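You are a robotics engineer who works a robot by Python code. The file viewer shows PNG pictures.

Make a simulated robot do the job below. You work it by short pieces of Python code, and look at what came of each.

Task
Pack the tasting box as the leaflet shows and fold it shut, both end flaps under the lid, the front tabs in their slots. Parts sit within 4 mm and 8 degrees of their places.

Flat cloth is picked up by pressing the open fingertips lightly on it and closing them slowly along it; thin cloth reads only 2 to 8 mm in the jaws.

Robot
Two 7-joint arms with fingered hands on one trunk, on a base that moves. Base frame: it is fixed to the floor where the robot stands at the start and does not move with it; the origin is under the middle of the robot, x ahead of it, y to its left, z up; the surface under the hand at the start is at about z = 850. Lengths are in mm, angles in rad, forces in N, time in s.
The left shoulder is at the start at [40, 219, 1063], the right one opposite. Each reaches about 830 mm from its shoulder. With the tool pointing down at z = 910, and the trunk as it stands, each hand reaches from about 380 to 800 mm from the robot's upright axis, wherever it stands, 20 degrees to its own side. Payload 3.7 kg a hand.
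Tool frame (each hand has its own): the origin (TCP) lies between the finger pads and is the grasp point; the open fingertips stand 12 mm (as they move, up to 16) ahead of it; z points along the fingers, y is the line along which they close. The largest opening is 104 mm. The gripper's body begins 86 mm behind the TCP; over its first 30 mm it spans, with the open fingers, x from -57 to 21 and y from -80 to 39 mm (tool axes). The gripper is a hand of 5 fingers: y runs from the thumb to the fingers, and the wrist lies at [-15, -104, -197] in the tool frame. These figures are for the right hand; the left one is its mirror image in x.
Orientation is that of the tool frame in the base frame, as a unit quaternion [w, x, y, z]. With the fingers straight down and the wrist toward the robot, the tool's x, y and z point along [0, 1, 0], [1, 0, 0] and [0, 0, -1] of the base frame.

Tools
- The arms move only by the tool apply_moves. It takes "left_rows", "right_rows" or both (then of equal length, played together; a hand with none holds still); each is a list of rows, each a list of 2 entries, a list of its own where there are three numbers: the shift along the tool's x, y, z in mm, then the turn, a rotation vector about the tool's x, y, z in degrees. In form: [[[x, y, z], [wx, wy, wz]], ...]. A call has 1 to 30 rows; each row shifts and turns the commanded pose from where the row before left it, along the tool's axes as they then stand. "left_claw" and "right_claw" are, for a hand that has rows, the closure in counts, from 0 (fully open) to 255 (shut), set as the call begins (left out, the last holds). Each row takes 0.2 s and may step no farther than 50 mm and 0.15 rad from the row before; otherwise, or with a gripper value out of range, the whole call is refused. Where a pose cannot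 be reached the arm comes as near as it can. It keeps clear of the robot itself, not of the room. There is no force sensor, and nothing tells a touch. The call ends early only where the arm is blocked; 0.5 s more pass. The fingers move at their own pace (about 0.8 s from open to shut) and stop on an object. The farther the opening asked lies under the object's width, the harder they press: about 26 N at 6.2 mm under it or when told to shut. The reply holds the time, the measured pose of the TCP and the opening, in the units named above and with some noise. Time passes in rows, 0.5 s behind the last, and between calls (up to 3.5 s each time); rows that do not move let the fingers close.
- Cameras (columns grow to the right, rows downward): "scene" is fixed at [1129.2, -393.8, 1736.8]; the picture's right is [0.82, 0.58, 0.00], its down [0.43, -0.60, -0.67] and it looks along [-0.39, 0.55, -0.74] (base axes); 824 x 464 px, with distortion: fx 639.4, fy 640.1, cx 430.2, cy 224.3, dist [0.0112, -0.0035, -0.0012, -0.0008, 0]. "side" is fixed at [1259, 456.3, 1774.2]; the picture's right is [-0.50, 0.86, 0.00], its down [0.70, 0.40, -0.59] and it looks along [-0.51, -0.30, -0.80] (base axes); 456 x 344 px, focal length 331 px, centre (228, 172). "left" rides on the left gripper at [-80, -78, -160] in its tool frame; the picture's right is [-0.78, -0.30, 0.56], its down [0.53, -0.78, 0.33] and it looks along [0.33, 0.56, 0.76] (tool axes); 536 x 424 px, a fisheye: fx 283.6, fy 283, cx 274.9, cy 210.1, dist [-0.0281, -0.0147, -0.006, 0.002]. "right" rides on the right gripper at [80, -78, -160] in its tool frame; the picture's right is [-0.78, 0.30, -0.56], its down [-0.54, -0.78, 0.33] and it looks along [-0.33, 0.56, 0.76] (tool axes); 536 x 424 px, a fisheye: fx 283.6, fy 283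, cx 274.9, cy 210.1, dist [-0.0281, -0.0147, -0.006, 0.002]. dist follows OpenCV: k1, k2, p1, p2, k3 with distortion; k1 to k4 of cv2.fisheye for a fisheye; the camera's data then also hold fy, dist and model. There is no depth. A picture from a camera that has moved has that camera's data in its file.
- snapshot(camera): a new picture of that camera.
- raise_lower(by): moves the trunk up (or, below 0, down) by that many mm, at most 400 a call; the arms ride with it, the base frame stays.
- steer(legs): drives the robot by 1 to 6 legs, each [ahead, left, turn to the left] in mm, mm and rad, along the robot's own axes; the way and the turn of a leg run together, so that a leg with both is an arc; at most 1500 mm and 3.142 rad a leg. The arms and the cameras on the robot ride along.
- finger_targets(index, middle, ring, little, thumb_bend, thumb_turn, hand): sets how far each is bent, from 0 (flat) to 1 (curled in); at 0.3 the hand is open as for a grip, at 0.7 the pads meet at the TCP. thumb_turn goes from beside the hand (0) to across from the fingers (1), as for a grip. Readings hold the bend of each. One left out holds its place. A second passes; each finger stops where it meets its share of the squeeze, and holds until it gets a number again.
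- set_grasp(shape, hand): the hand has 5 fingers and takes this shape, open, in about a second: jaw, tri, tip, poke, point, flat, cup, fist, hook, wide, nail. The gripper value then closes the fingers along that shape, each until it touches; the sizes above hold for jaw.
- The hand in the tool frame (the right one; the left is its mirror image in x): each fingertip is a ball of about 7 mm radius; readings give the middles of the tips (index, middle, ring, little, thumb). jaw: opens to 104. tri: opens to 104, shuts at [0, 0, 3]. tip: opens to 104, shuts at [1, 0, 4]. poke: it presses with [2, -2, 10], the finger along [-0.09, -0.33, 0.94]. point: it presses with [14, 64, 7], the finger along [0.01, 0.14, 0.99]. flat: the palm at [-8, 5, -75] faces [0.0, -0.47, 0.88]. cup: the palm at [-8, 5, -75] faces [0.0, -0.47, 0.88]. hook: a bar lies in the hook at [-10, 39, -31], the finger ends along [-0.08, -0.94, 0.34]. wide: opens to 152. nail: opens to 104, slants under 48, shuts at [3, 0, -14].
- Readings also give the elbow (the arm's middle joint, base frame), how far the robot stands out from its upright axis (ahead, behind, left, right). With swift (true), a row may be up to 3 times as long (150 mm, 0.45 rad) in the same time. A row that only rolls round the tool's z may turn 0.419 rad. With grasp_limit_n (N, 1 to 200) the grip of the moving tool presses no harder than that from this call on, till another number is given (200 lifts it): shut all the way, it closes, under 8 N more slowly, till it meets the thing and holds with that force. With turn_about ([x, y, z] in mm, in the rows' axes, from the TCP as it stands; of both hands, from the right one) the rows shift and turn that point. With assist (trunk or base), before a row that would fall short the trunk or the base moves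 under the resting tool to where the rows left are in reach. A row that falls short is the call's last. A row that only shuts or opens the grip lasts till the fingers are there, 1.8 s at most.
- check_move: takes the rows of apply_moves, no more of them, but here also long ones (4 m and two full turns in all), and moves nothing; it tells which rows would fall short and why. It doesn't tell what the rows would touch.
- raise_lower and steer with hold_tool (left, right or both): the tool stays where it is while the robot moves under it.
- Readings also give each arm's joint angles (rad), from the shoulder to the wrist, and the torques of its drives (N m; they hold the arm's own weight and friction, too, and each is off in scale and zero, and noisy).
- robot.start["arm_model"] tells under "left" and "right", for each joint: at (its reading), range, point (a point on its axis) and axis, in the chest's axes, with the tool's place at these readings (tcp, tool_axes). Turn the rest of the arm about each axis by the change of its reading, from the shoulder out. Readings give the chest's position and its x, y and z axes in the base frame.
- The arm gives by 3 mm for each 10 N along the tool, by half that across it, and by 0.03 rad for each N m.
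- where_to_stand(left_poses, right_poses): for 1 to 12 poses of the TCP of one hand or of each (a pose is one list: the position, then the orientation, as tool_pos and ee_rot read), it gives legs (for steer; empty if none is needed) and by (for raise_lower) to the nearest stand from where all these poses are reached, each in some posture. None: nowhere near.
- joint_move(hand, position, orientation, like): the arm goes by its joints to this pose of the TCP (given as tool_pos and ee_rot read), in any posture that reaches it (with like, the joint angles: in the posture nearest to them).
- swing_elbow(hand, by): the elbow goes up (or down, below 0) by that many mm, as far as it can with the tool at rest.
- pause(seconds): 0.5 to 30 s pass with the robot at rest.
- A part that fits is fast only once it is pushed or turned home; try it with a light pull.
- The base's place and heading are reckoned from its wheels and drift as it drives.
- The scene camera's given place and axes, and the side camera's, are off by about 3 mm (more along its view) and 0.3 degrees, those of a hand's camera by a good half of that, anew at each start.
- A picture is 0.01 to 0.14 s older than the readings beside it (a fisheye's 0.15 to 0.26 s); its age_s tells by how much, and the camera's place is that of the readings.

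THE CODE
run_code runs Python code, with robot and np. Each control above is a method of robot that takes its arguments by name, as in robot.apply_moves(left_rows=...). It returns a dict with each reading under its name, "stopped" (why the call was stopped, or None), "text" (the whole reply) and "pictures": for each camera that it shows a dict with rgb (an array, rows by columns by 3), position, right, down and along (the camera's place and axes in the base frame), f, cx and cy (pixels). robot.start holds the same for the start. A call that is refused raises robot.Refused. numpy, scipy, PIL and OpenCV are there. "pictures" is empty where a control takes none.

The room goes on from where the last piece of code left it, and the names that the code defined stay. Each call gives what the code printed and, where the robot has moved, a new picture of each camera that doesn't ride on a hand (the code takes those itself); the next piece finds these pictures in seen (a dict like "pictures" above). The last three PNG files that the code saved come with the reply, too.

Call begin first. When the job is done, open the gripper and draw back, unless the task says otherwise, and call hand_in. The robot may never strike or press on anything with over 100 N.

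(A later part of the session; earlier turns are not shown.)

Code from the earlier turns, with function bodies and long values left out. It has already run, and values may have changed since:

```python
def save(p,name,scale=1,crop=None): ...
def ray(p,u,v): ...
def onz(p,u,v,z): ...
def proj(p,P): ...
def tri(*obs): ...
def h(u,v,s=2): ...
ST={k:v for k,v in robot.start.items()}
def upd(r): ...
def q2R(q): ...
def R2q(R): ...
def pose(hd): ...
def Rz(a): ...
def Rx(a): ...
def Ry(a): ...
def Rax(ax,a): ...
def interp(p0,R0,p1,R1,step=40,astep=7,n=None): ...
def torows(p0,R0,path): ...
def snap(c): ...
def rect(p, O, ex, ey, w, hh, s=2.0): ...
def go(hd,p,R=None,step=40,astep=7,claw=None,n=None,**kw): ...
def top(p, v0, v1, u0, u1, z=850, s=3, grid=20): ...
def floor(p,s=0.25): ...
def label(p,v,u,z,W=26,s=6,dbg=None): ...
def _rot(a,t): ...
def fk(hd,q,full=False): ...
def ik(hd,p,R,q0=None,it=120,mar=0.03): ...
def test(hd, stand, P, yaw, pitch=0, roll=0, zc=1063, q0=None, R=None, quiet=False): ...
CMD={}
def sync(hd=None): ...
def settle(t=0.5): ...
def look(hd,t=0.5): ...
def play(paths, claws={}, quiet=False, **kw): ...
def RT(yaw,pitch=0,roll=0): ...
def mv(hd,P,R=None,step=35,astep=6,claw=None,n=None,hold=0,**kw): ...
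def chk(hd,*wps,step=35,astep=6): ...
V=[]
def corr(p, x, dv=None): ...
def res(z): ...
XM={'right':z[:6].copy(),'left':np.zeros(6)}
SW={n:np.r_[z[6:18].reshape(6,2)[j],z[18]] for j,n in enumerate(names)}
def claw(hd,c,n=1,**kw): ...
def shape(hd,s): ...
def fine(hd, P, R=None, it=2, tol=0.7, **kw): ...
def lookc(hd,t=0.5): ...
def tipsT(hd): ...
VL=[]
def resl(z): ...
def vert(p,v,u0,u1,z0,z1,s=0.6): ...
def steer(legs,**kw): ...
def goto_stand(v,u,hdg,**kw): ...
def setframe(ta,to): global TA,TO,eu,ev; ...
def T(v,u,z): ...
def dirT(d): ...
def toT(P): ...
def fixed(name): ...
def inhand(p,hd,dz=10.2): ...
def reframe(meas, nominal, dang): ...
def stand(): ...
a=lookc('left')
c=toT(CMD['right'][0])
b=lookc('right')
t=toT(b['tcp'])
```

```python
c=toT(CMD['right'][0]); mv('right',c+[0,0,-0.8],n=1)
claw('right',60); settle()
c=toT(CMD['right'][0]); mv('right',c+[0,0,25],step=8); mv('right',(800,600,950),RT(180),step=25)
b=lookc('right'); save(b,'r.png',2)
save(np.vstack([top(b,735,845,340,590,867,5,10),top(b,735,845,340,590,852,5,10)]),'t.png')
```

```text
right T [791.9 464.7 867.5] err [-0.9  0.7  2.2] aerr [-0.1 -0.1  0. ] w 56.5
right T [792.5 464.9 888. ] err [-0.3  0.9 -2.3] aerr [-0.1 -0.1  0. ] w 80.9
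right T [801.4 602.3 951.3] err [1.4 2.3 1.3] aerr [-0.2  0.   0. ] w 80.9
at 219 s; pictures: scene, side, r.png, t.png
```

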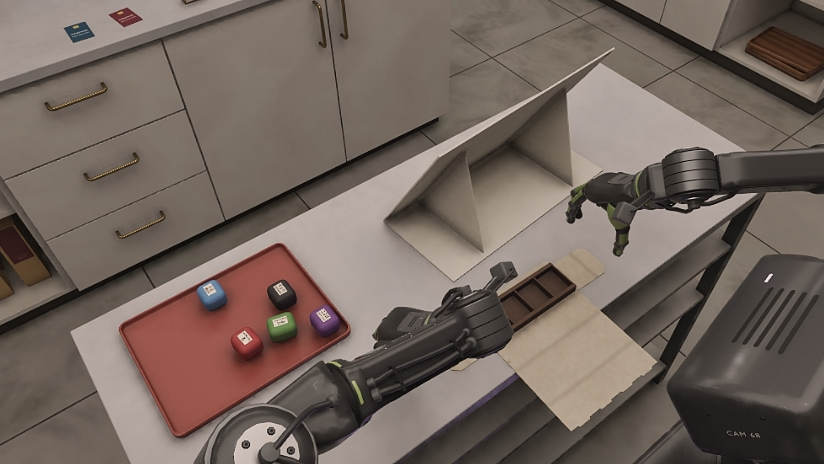

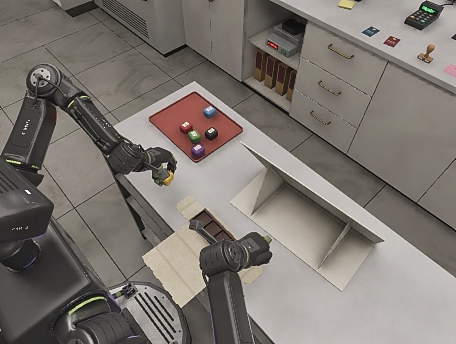

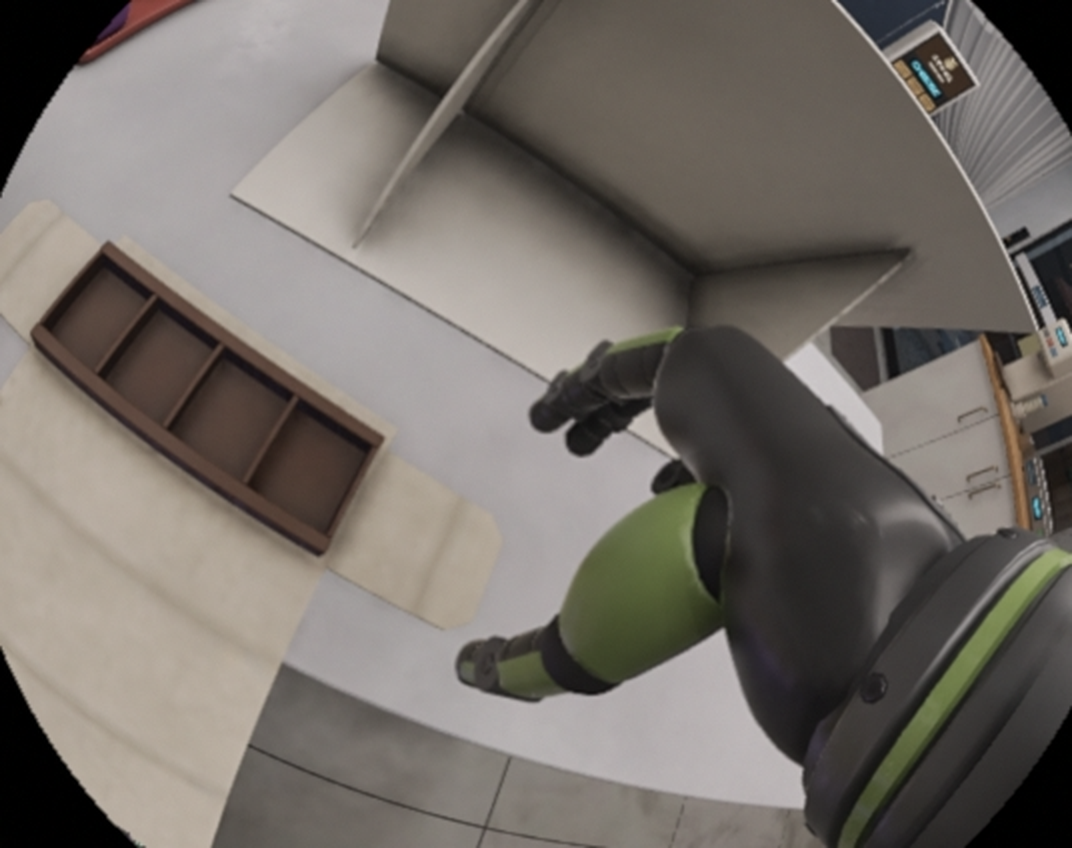

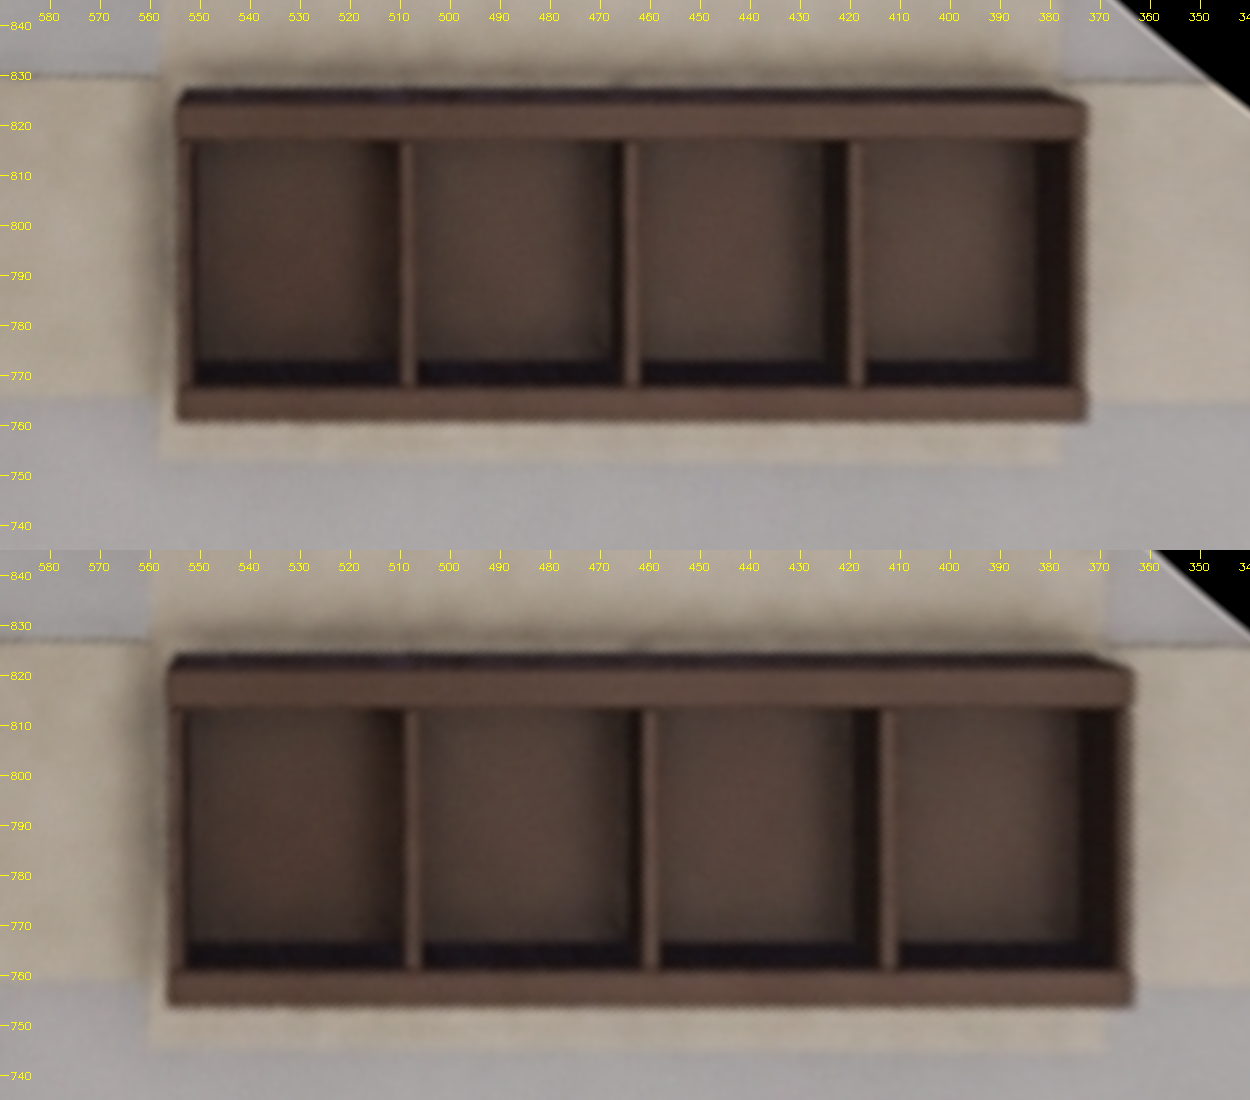

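```python
mv('right',(800,790,960),RT(200),step=30)
PK=dict(red=531.0,yellow=486.0,green=441.1,purple=396.2)
chk('left',((793,486,930),RT(180)),((793,486,880),RT(180)),((793,531,880),RT(180)))
mv('left',(793,486,930),RT(180),step=25); mv('left',(793,486,905),step=12)
a=lookc('left'); b=lookc('right'); print(toT(a['tcp'])); inhand(a,'left',11)
save(a,'l.png',2); save(b,'r.png',2); save(top(a,735,845,400,590,867,6,10),'t.png')
```

```text
!! ['right hand out of reach, approached as far as the arm can: row 6 (row 6: joint 7 at its end (1 is at the shoulder); short by 14.0 mm and 0.035 rad)']
right T [801.6 749.9 957.6] err [  1.6 -40.1  -2.4] aerr [-0.3 -0.2 -4.5] w 80.9
every row is in reach
left T [793.8 484.6 929.7] err [ 0.8 -1.4 -0.3] aerr [-0.2  0.1 -0.1] w 38.0
left T [791.6 486.1 903. ] err [-1.4  0.1 -2. ] aerr [-0.2  0.1 -0.1] w 38.0
[791.52 486.1  903.  ]
in hand: label at [  0.5  -0.5 -11. ] turn 0.1 size 22.5 14.3
at 229 s; pictures: scene, side, l.png, r.png, t.png
```

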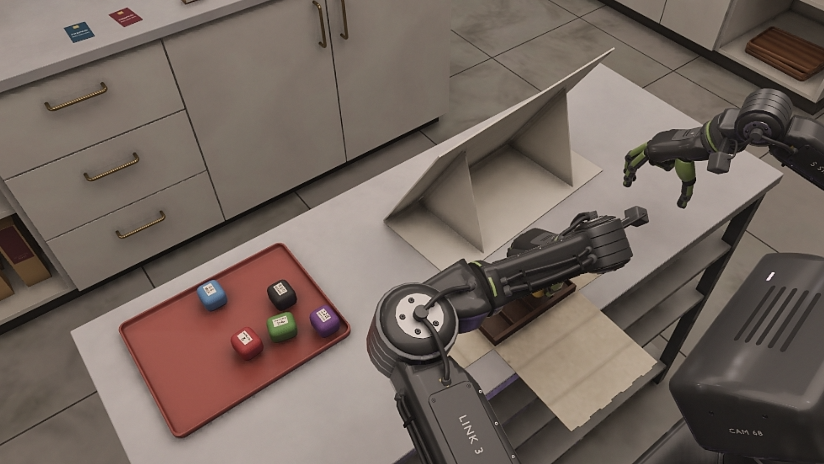

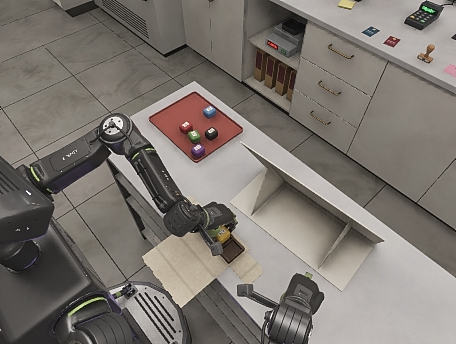

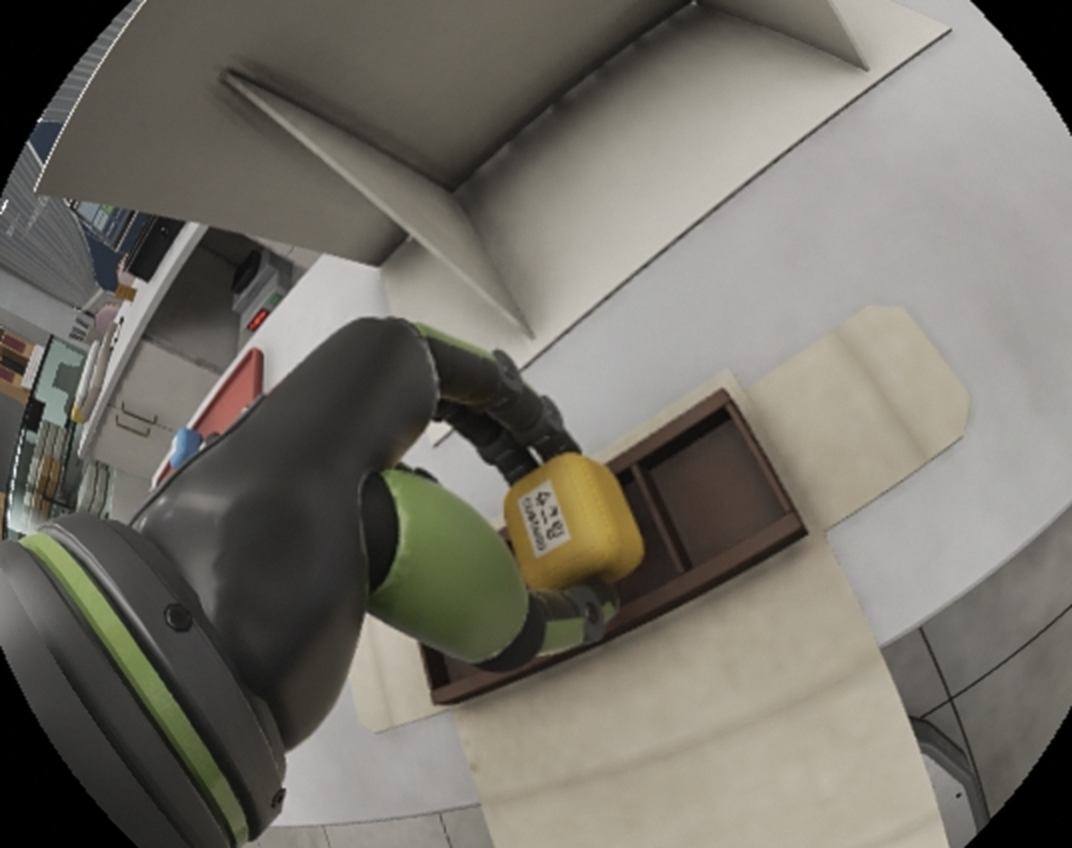

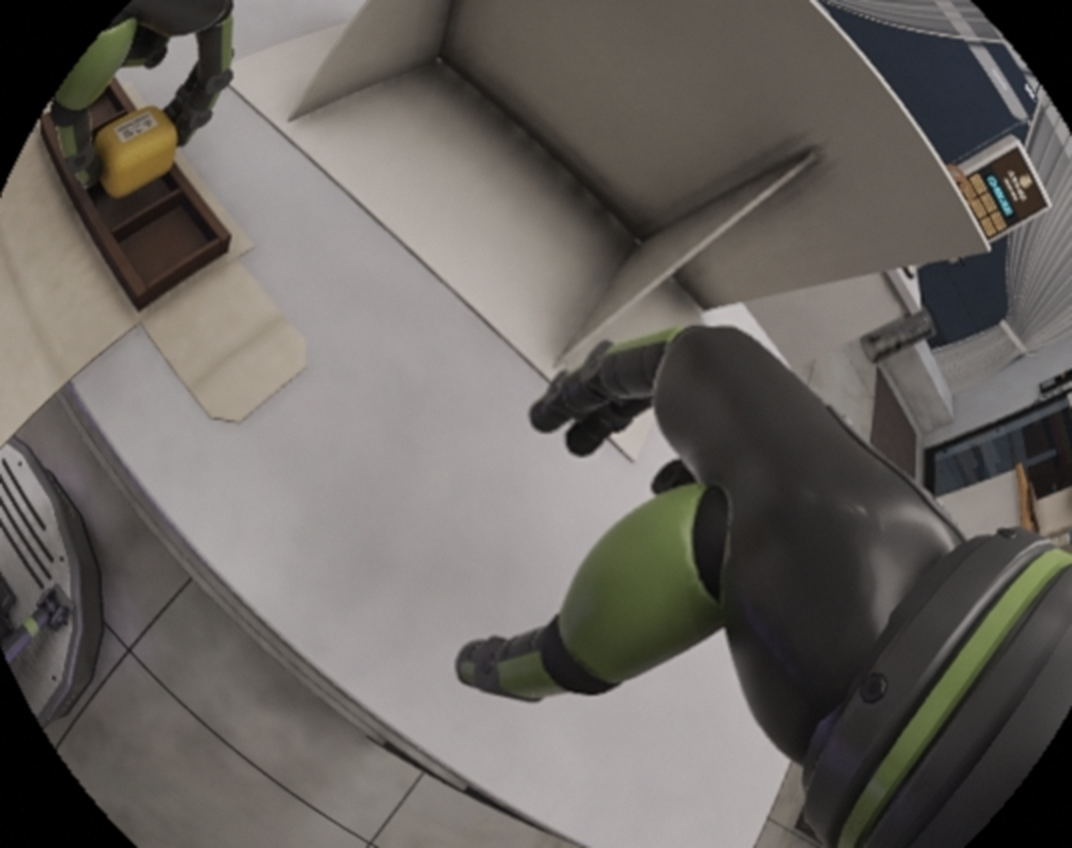

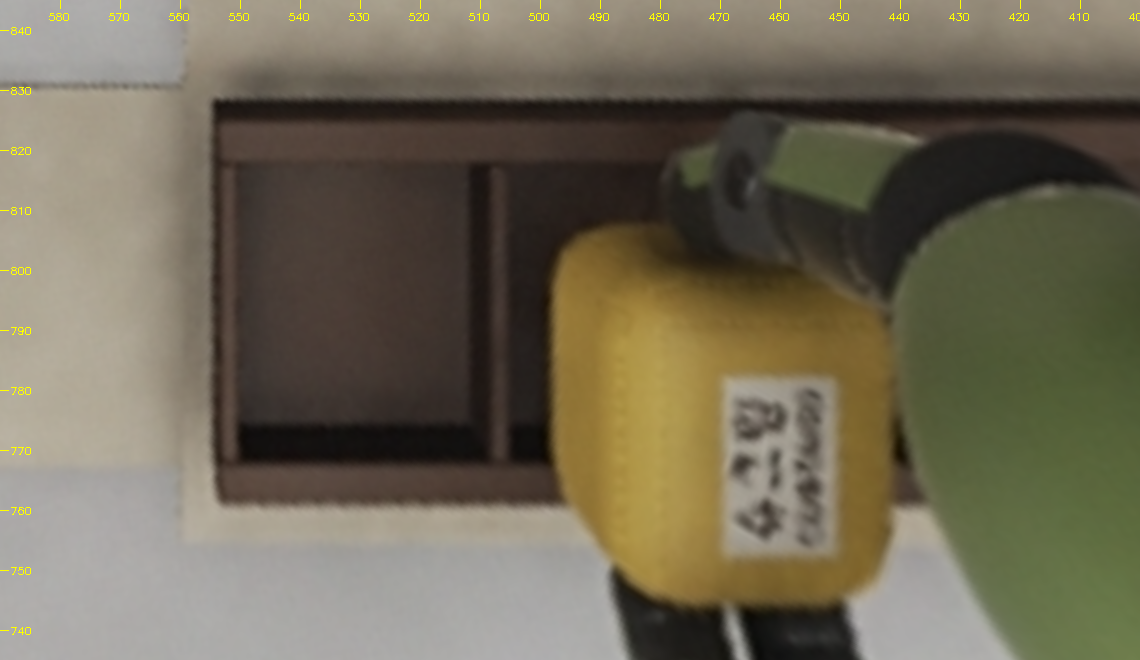

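```python
c=toT(CMD['left'][0]); mv('left',c+[0.5,-1.2,-16],step=6); fine('left',(792.3,484.9,880),it=2)
a=lookc('left'); b=lookc('right'); inhand(a,'left',11)
save(a,'l.png',2); save(b['rgb'][0:180,0:180],'r.png',5); print(tipsT('left'))
```

```text
left T [792.9 484.8 889.2] err [-0.6 -0.   0.2] aerr [-0.2  0.1 -0.1] w 38.0
left fine [792.6 484.6 880.2] cmd [793.  485.1 879.7]
in hand: label at [  0.1  -1.2 -11. ] turn 0.1 size 22.7 14.3
[[767.59 494.07 876.28]
 [766.77 476.97 876.15]
 [797.   459.25 946.41]
 [797.39 447.67 950.66]
 [820.38 484.72 877.18]]
at 233 s; pictures: scene, side, l.png, r.png
```

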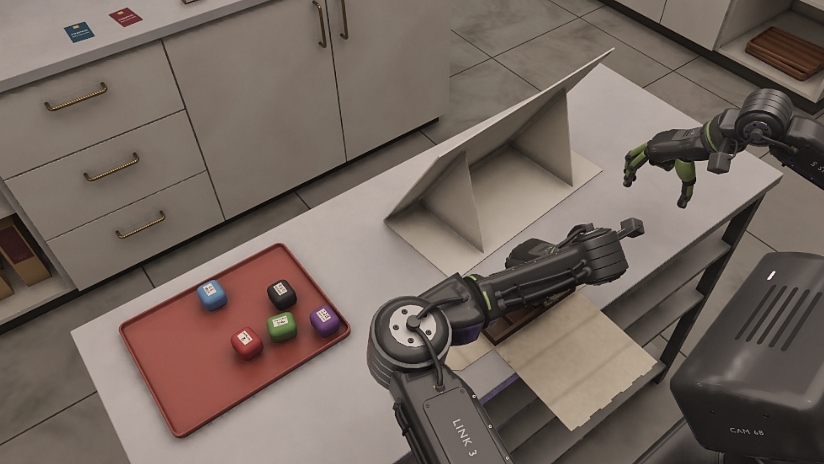

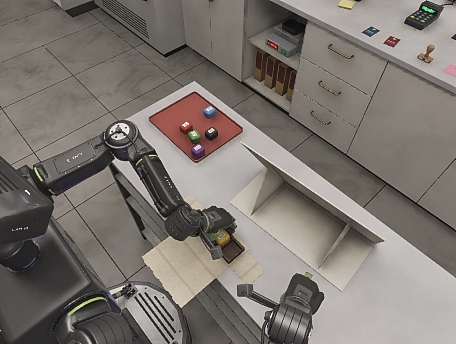

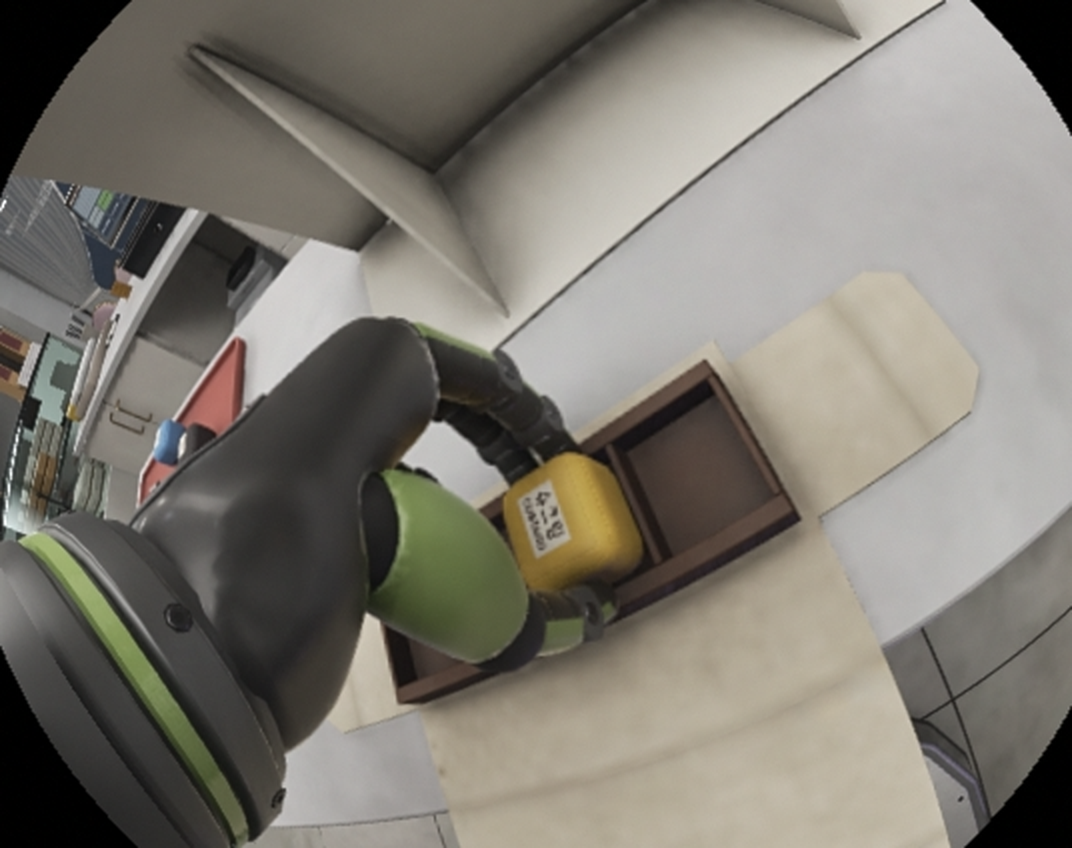

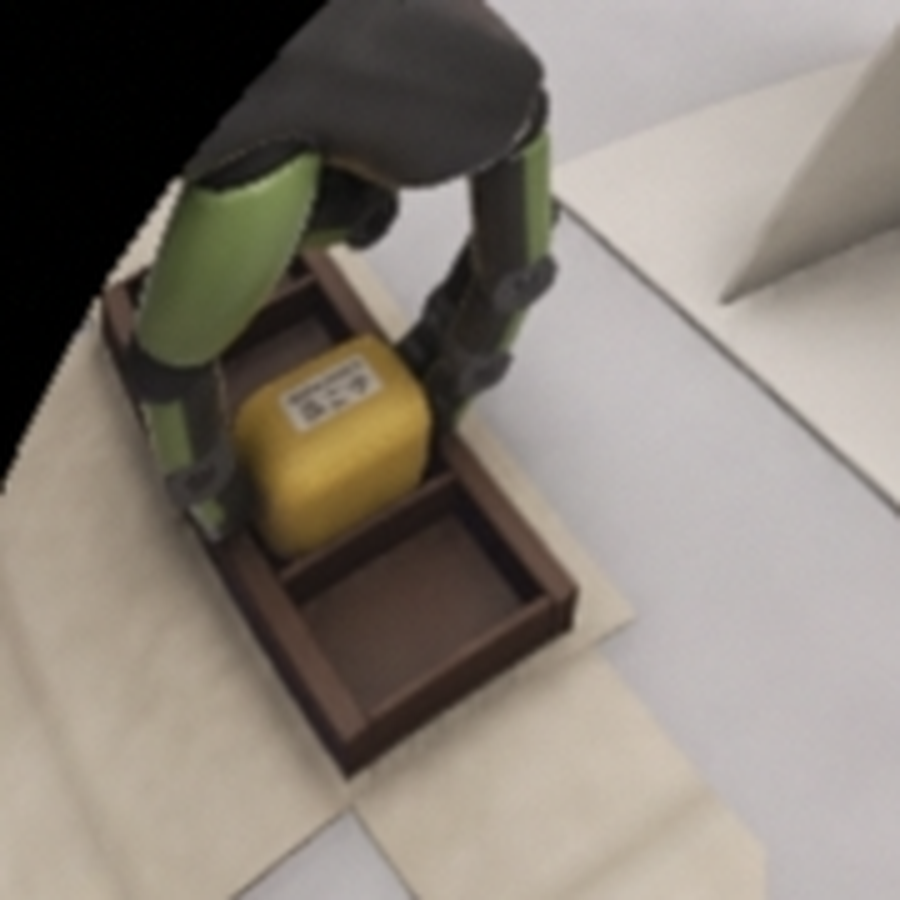

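```python
claw('left',115); settle()
c=toT(CMD['left'][0]); mv('left',c+[0,0,30],step=8); mv('left',(793,400,950),step=25)
a=lookc('left'); print(label(a,792.7,486,889)); save(top(a,735,845,400,590,867,6,10),'t.png')
mv('left',(660,170,960),RT(180),step=30)
a=lookc('left'); save(a,'l.png',2)
for n in('purple','green','red','black'):
    try: print(n,label(a,*SW[n]),SW[n])
    except Exception as e: print(n,e)
```

```text
left T [793.5 485.  908.7] err [ 0.5 -0.1 -1. ] aerr [-0.2  0.1 -0.1] w 57.8
left T [792.5 399.8 948.7] err [-0.5 -0.2 -1.3] aerr [-0.1  0.1 -0.1] w 57.8
(array([794.4, 482.8, 889. ]), np.float32(-1.5911484), 22.759740193684895, 14.702662150065104)
left T [660.7 170.5 957.4] err [ 0.7  0.5 -2.6] aerr [-0.2  0.1 -0.1] w 57.8
purple (array([631.86, 175.22, 887.46]), np.float32(1.2453613), 23.063390096028645, 15.050792694091797) [633.41 179.45 887.46]
green (array([600.13, 114.42, 887.46]), np.float32(75.96376), 23.08130645751953, 15.198898315429688) [601.5  118.79 887.46]
red (array([591.42,  60.31, 887.46]), np.float32(-90.0), 51.833333333333336, 45.0) [594.84  60.31 887.46]
black (array([526.54, 152.69, 887.46]), np.float32(26.565048), 23.702321370442707, 20.3482182820638) [544.71 149.44 887.46]
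at 241 s; pictures: scene, side, t.png, l.png
```

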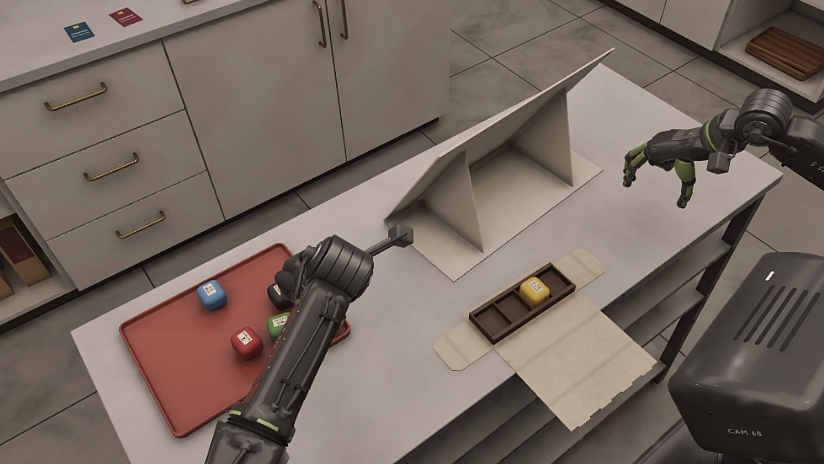

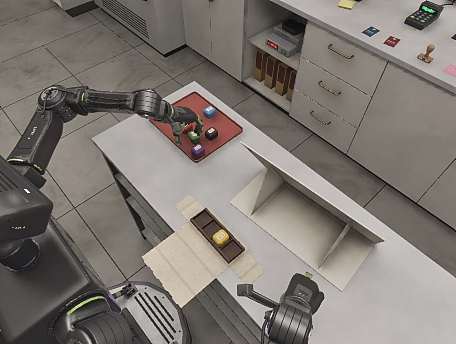

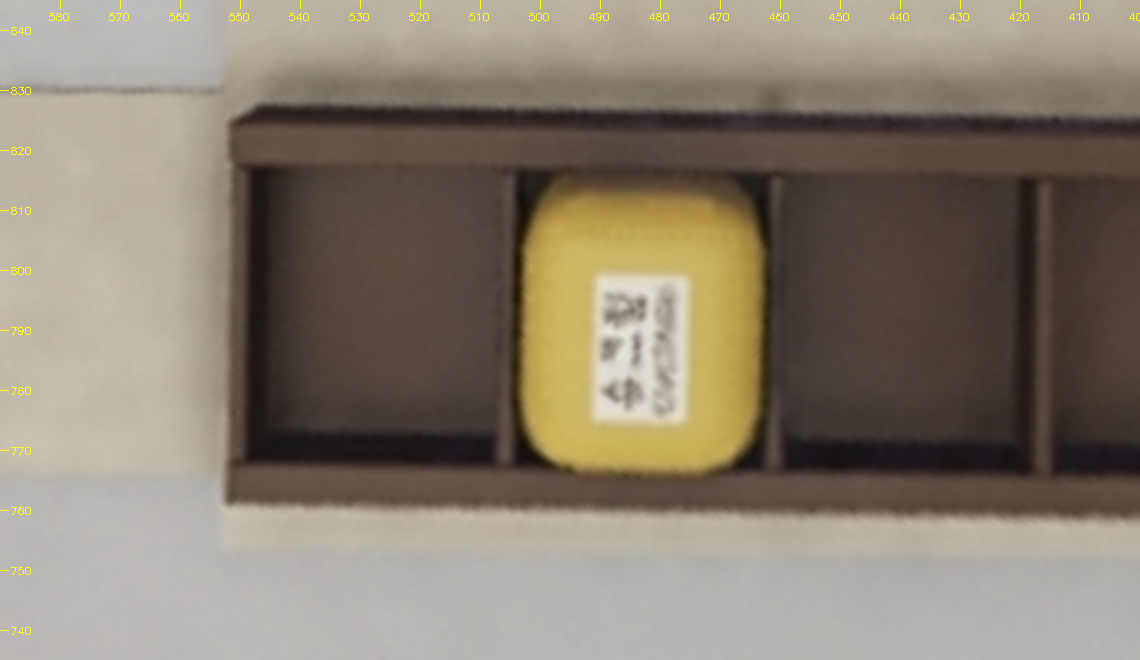

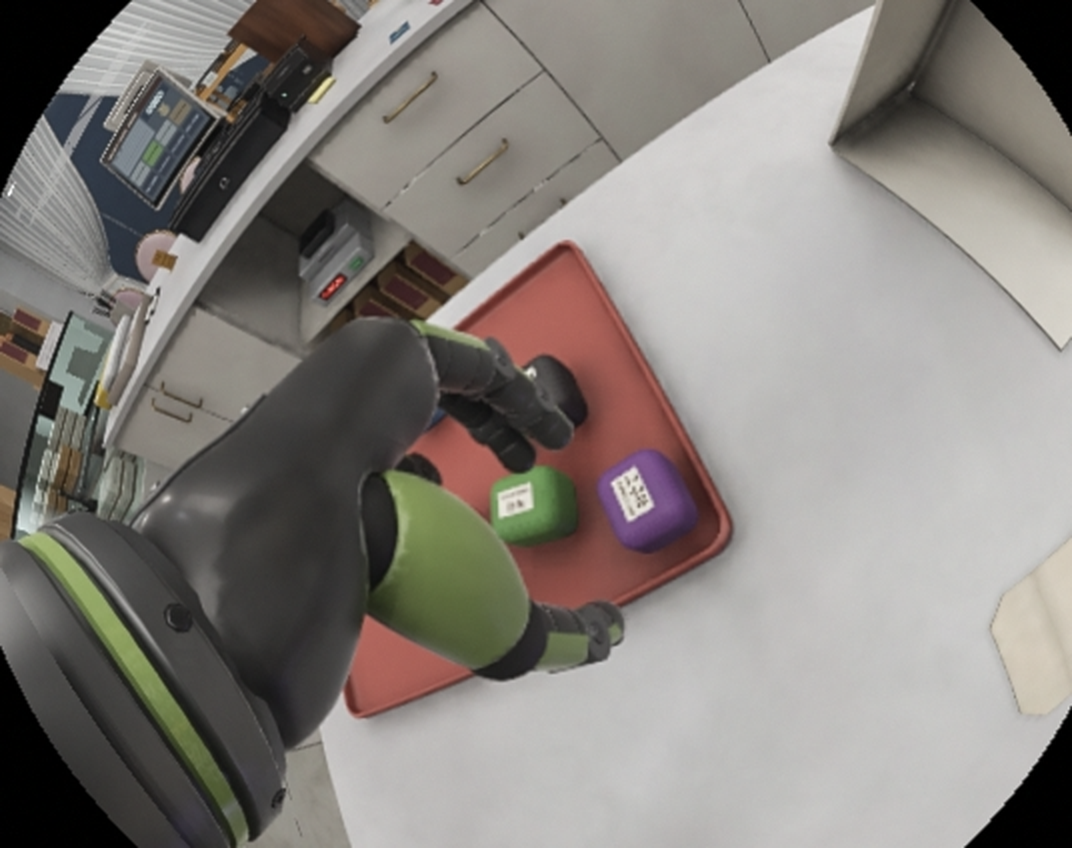

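```python
def pick(n,v,u,yaw,op=115,hd='left',dz=0):
    claw(hd,op)
    mv(hd,(v,u,912),RT(yaw),step=20)
    a=lookc(hd); c,an,l1,l2=label(a,v,u,887.5); print('seen',c,an,l1,l2,'tcp',toT(a['tcp']))
    assert 21<l1<25 and 13.5<l2<16.5 and np.linalg.norm(c[:2]-[v,u])<6
    yaw2=yaw+((an-yaw+90)%180-90)
    d=toT(CMD[hd][0])-toT(a['tcp'])
    mv(hd,np.array([c[0],c[1],893])+d,RT(yaw2),step=8); settle(); d=toT(CMD[hd][0])-toT(pose(hd)[0])
    mv(hd,np.array([c[0],c[1],878])+d,step=5); settle(); t=toT(pose(hd)[0]); print('down',t)
    assert t[2]<881.5
    claw(hd,255,grasp_limit_n=8); settle(); g=lookc(hd); dz=887.5-toT(g['tcp'])[2]; print('w',ST[hd+'_gripper_width'],'dz',dz); inhand(g,hd,dz)
    c=toT(CMD[hd][0]); mv(hd,c+[0,0,24],step=8); mv(hd,c+[0,0,70],step=20)
    a=lookc(hd); inhand(a,hd,dz); print(ST[hd+'_fingertips']); return a,dz
a,dz=pick('purple',631.9,175.2,181)
save(a,'l.png',2)
b=lookc('right'); save(np.vstack([top(b,735,845,400,660,867,5,10),top(b,735,845,400,660,852,5,10)]),'t.png')
```

```text
left T [631.5 174.7 910.4] err [-0.4 -0.5 -1.6] aerr [-0.1 -0.1 -0.1] w 57.8
seen [632.82 175.03 887.5 ] 0.0 22.666666666666668 14.833333333333334 tcp [631.41 174.6  910.8 ]
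left T [632.  175.1 893.4] err [-1.3 -0.5 -0.8] aerr [-0.2  0.   0.2] w 57.8
left T [632.6 175.1 878.6] err [-1.6 -0.5  0. ] aerr [-0.1 -0.1  0.2] w 57.8
down [632.48 175.18 878.8 ]
w 40.0 dz 8.600000000000023
in hand: label at [ 0.4 -0.9 -8.6] turn -0.2 size 22.7 14.8
left T [633.2 174.7 903.1] err [-1.1 -0.9  0.5] aerr [-0.1  0.1  0.2] w 40.0
left T [632.8 174.9 951. ] err [-1.4 -0.7  2.4] aerr [-0.2  0.   0.2] w 40.0
in hand: label at [ 0.3 -1.5 -8.6] turn -0.2 size 22.8 14.7
[[-8.7, 25.3, 3.7], [7.3, 25.2, 3.5], [24.7, -3.3, -65.1], [36.8, -6.7, -70.0], [0.1, -27.9, 3.0]]
at 252 s; pictures: scene, side, l.png, t.png
```

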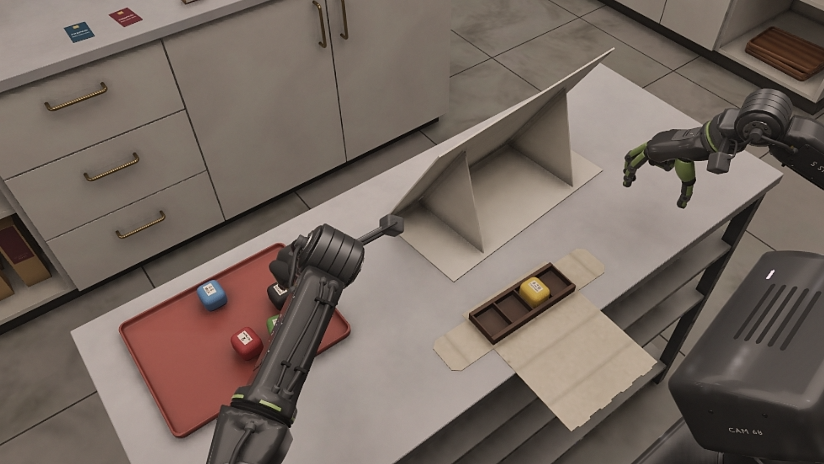

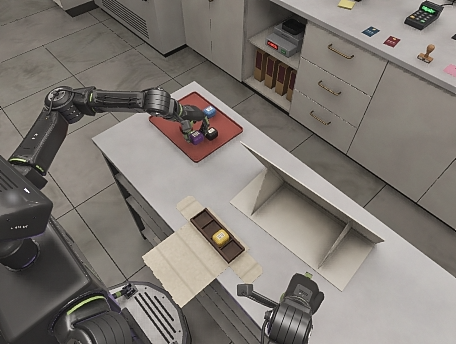

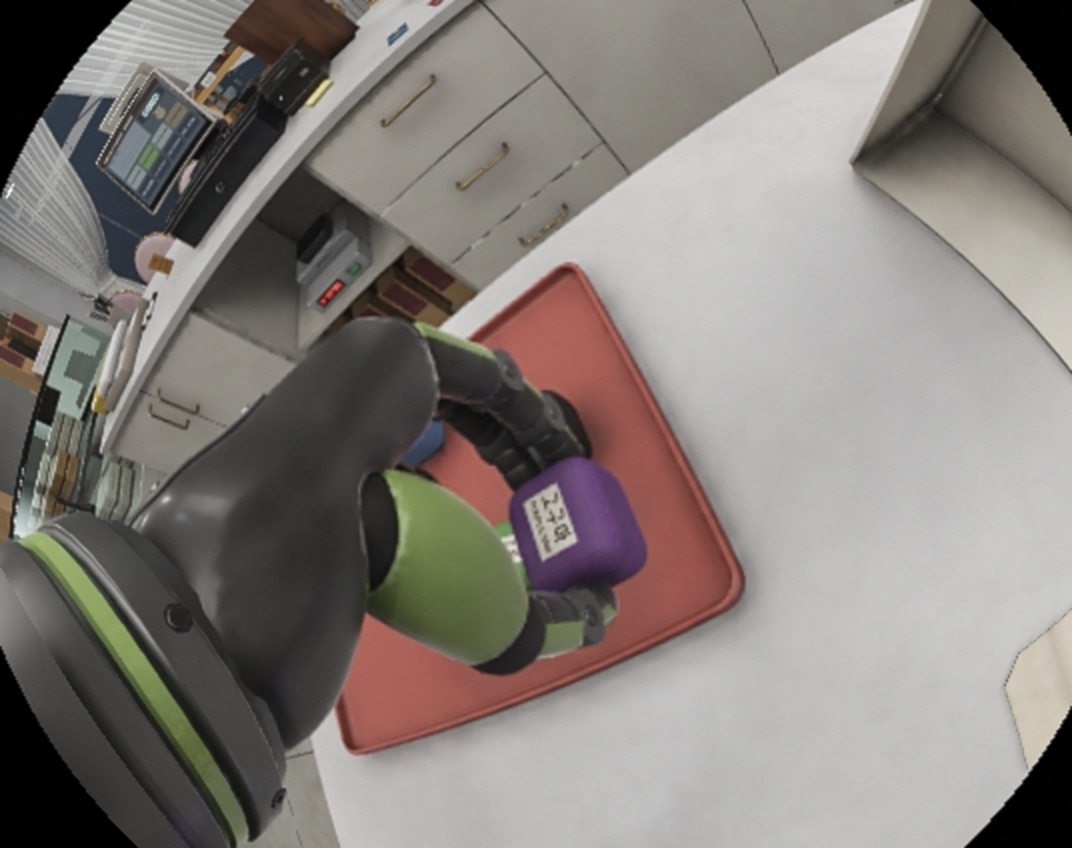

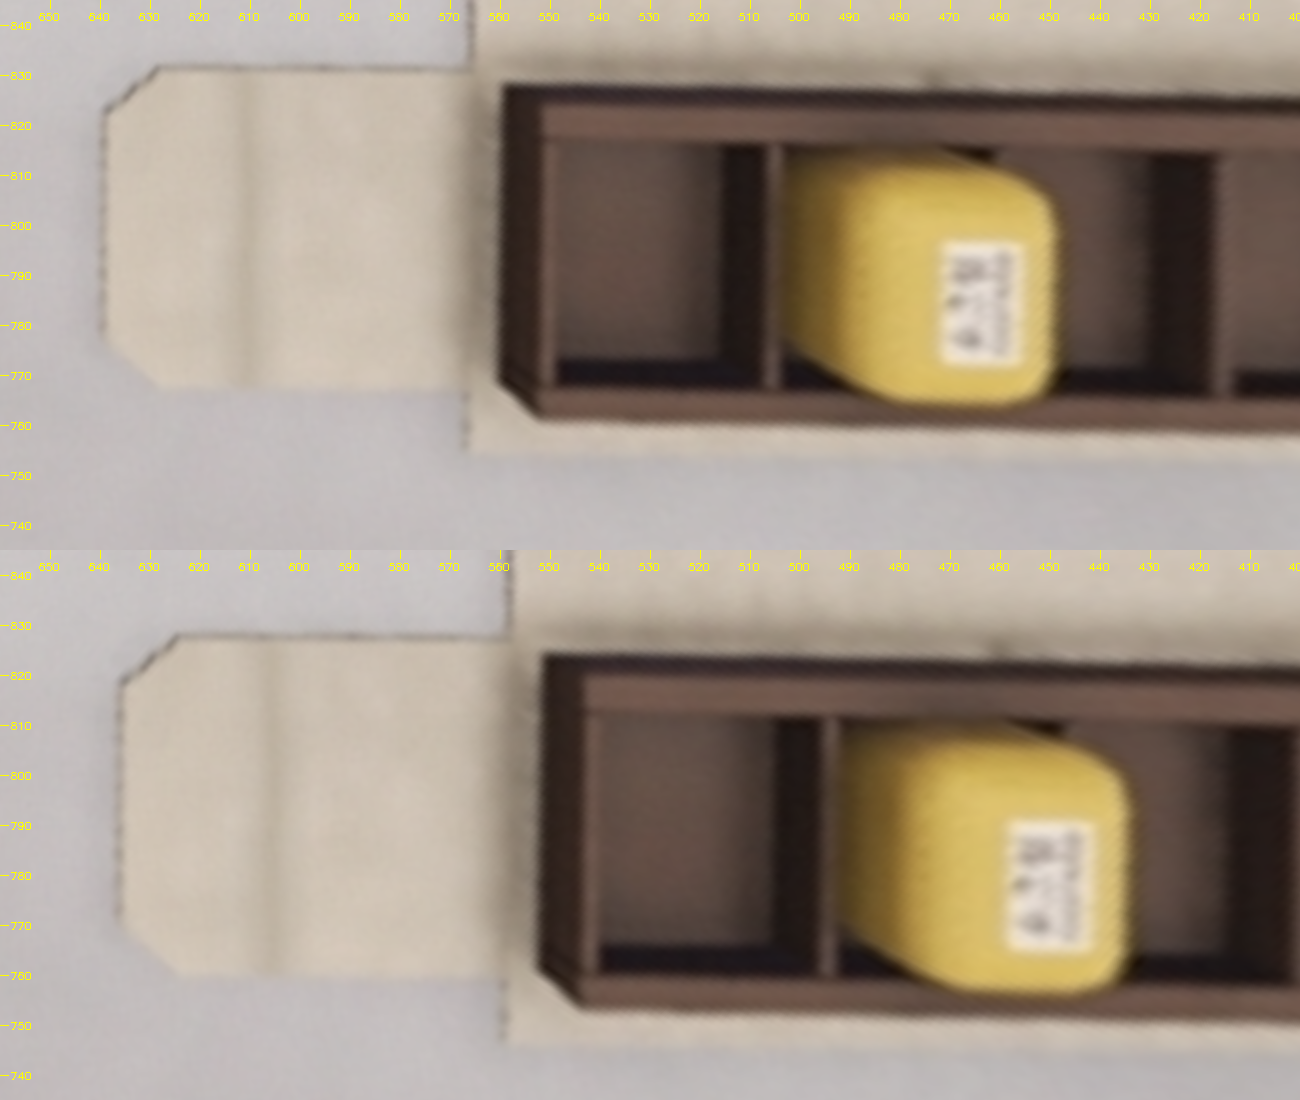

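```python
mv('left',(792,394,935),RT(179.3),step=25); mv('left',(792,394,906),step=12)
a=lookc('left'); print(toT(a['tcp'])); inhand(a,'left',dz)
save(top(a,735,845,340,570,867,6,10),'t.png')
```

```text
left T [794.3 393.2 936.7] err [ 2.3 -0.8  1.7] aerr [-0.1  0.2  0.1] w 40.0
left T [793.  395.  906.8] err [1.  1.  0.8] aerr [-0.2  0.  -0.1] w 40.0
[793.03 393.87 906.3 ]
in hand: label at [ 1.9  0.5 -8.6] turn 0.6 size 22.8 14.8
at 256 s; pictures: scene, side, t.png
```

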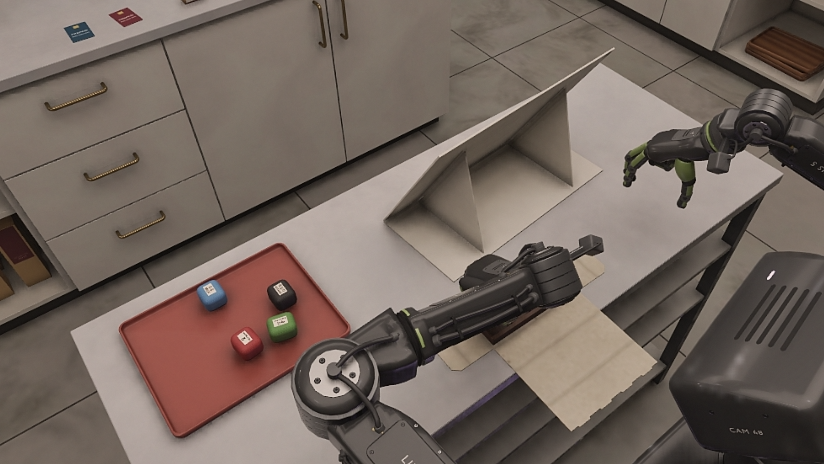

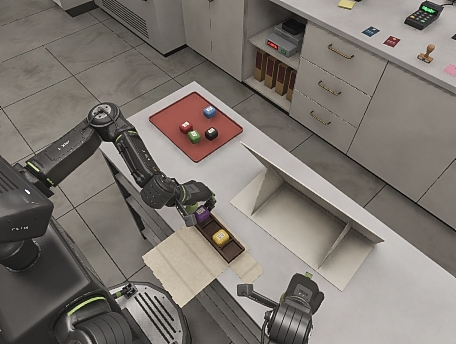

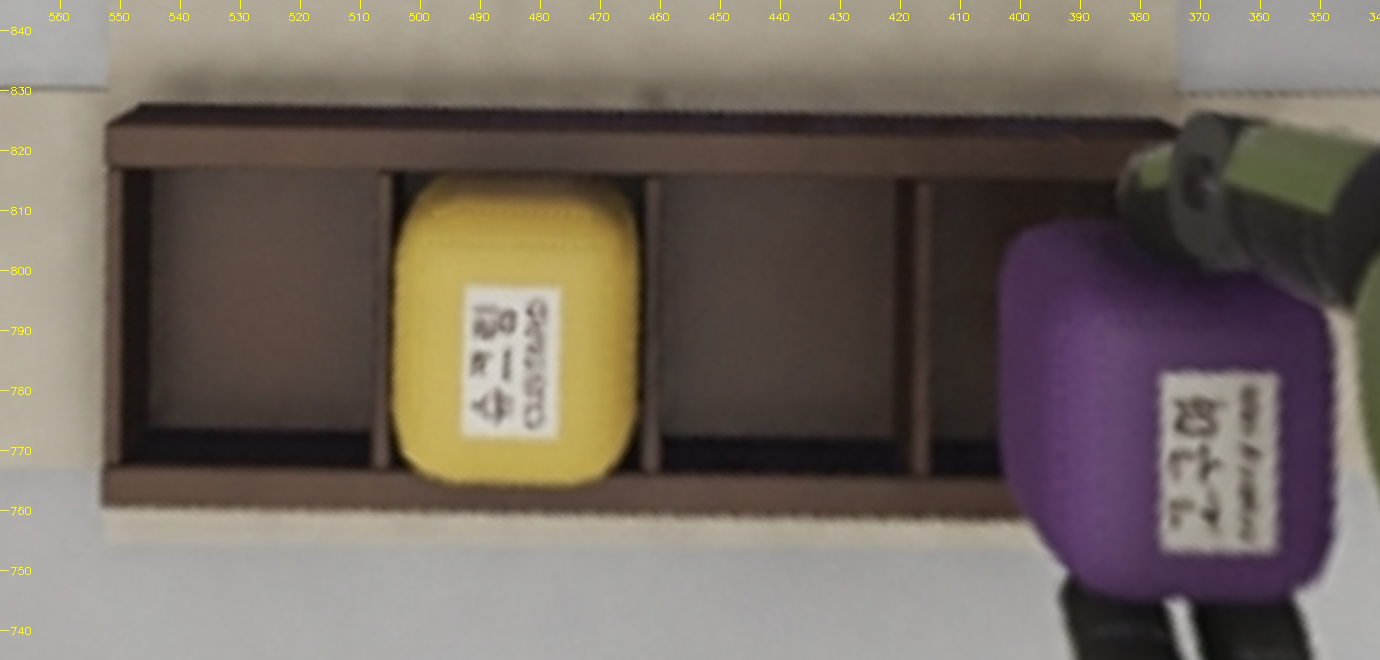

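```python
MO={}
for hd,vs in(('left',VL),('right',V)):
    o=np.array([p['R'].T@(np.array(p['position'])-p['tcp']) for p in vs]); print(hd,o.round(1).tolist())
    ax=np.mean([p['R'].T@np.array([p['right'],p['down'],p['along']]).T for p in vs],0); U,_,Vt=np.linalg.svd(ax)
    MO[hd]=(np.median(o,0),U@Vt)
print(a['R'].T@(np.array(a['position'])-a['tcp']),XM['left'])
def look(hd,t=0.5):
    settle(t); p=dict(snap(hd)); p['tcp'],p['R']=pose(hd); p['tips']=np.array(ST[hd+'_fingertips'])
    p['position0']=np.array(p['position']); p['position']=p['tcp']+p['R']@MO[hd][0]
    A=p['R']@MO[hd][1]; p['right'],p['down'],p['along']=A[:,0],A[:,1],A[:,2]
    return p
a=lookc('left'); print(toT(a['tcp']),a['position']-a['position0']); inhand(a,'left',dz)
save(top(a,735,845,340,570,867,6,10),'t.png')
```

```text
left [[-80.9, -78.6, -159.6], [-79.6, -77.3, -159.8], [-80.9, -77.6, -160.2], [-79.4, -78.2, -159.1]]
right [[81.7, -76.7, -159.4], [79.0, -78.3, -159.6], [80.5, -76.1, -161.8], [80.4, -77.6, -161.1], [80.5, -77.2, -160.1], [81.1, -77.4, -162.6]]
[ -77.63  -76.11 -160.31] [ 0.4  -0.08  0.88  0.08  0.02  0.13]
[793.03 393.87 906.3 ] [ 2.47  1.01 -2.37]
in hand: label at [-1.3 -1.5 -8.6] turn 1.2 size 22.6 14.6
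at 256 s; pictures: scene, side, t.png
```

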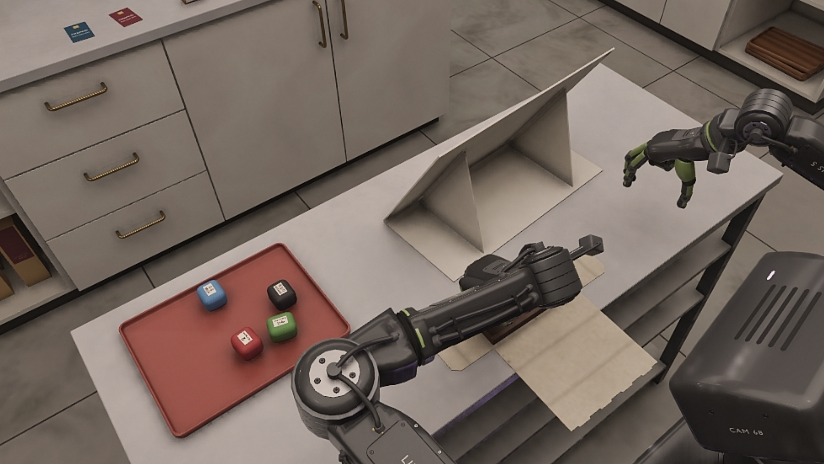

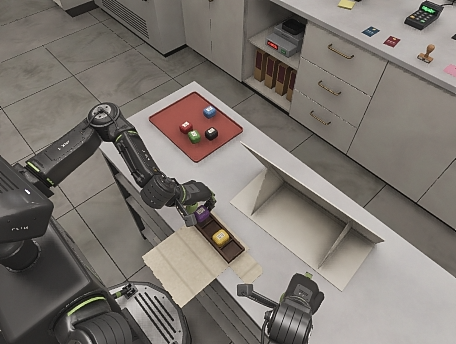

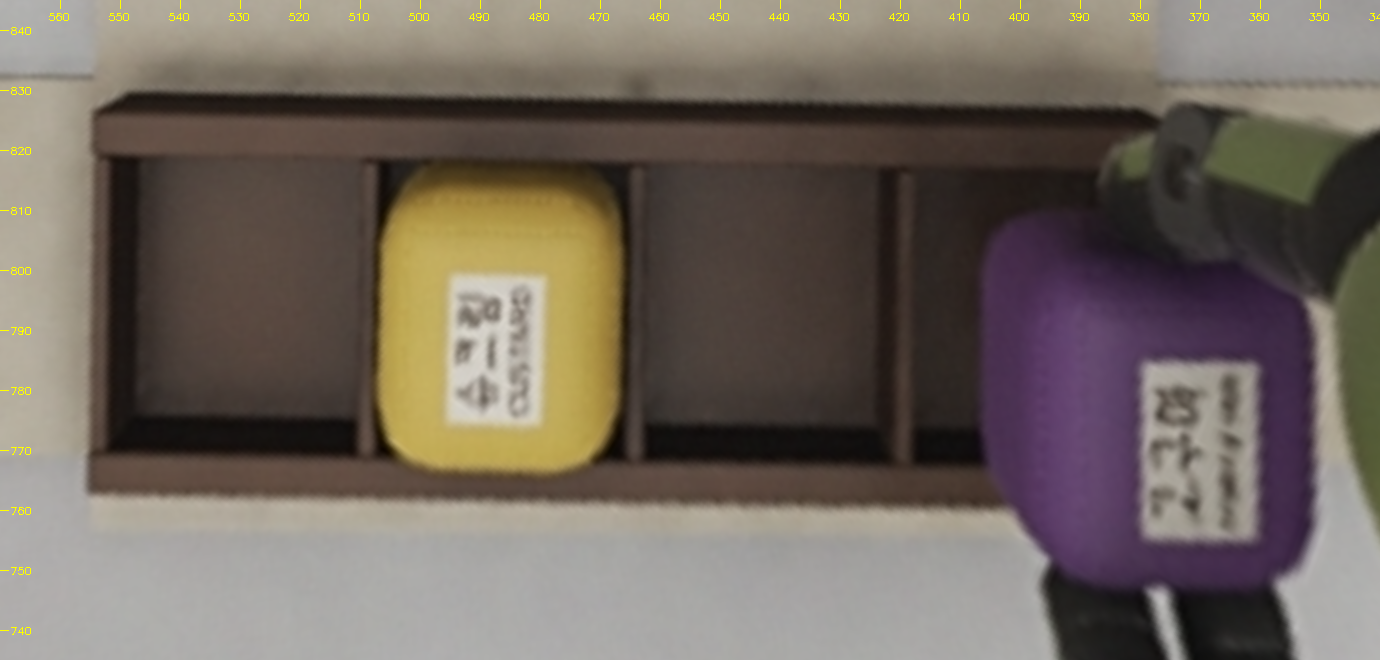

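```python
for hd in MO: MO[hd]=(np.array([-80. if hd=='left' else 80.,-77.7,-160.1]),MO[hd][1])
def look(hd,t=0.5):
    if t: settle(t)
    p=dict(snap(hd)); A=np.array([p['right'],p['down'],p['along']]).T; U,_,Vt=np.linalg.svd(A@MO[hd][1].T)
    p['R']=U@Vt; p['tcp']=np.array(p['position'])-p['R']@MO[hd][0]; p['tips']=np.array(ST[hd+'_fingertips'])
    return p
def tcpT(hd,t=0.5): return toT(look(hd,t)['tcp'])
def fine(hd,P,R=None,it=2,tol=0.7,**kw):
    P=np.array(P,float)
    if R is None: R=CMD[hd][1]
    for k in range(it+1):
        t=tcpT(hd); e=P-t
        if np.abs(e).max()<tol or k==it: break
        mv(hd,toT(CMD[hd][0])+e,R,quiet=True,**kw)
    print(hd,'fine',t.round(1),'cmd',toT(CMD[hd][0]).round(1)); return t
a=lookc('left'); print(toT(a['tcp'])); d,da=inhand(a,'left',dz)
def place(v,u,yaw,d,dz,hd='left',up=1.2):
    off=dirT(RT(yaw)@d); tgt=np.array([v-off[0],u-off[1],889-dz+up])
    c=toT(CMD[hd][0])-tcpT(hd)
    mv(hd,tgt+c+[0,0,15],RT(yaw),step=8); t=tcpT(hd); print(t); c=toT(CMD[hd][0])-t
    mv(hd,tgt+c+[0,0,4],step=5); fine(hd,tgt,it=2)
    a=lookc(hd); print(label(a,v,u,toT(a['tcp'])[2]+dz)); return a
a=place(790.3,393.7,179.2-da,d,dz)
save(top(a,735,845,340,570,867,6,10),'t.png')
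```

```text
[791.94 391.62 907.24]
in hand: label at [-0.8 -1.  -8.6] turn 0.5 size 22.5 14.5
left T [789.3 394.8 896.2] err [-0.  -0.4  0.8] aerr [-0.2  0.   0.2] w 39.4
[789.94 394.02 896.44]
left T [789.  392.7 883.4] err [ 0.3 -1.4 -1.1] aerr [-0.2  0.   0.2] w 39.4
left fine [787.4 393.8 883. ] cmd [788.4 394.6 882.4]
(array([788.53, 394.52, 891.62]), np.float32(-0.6437378), 22.931137084960938, 14.922279357910156)
at 263 s; pictures: scene, side, t.png
```

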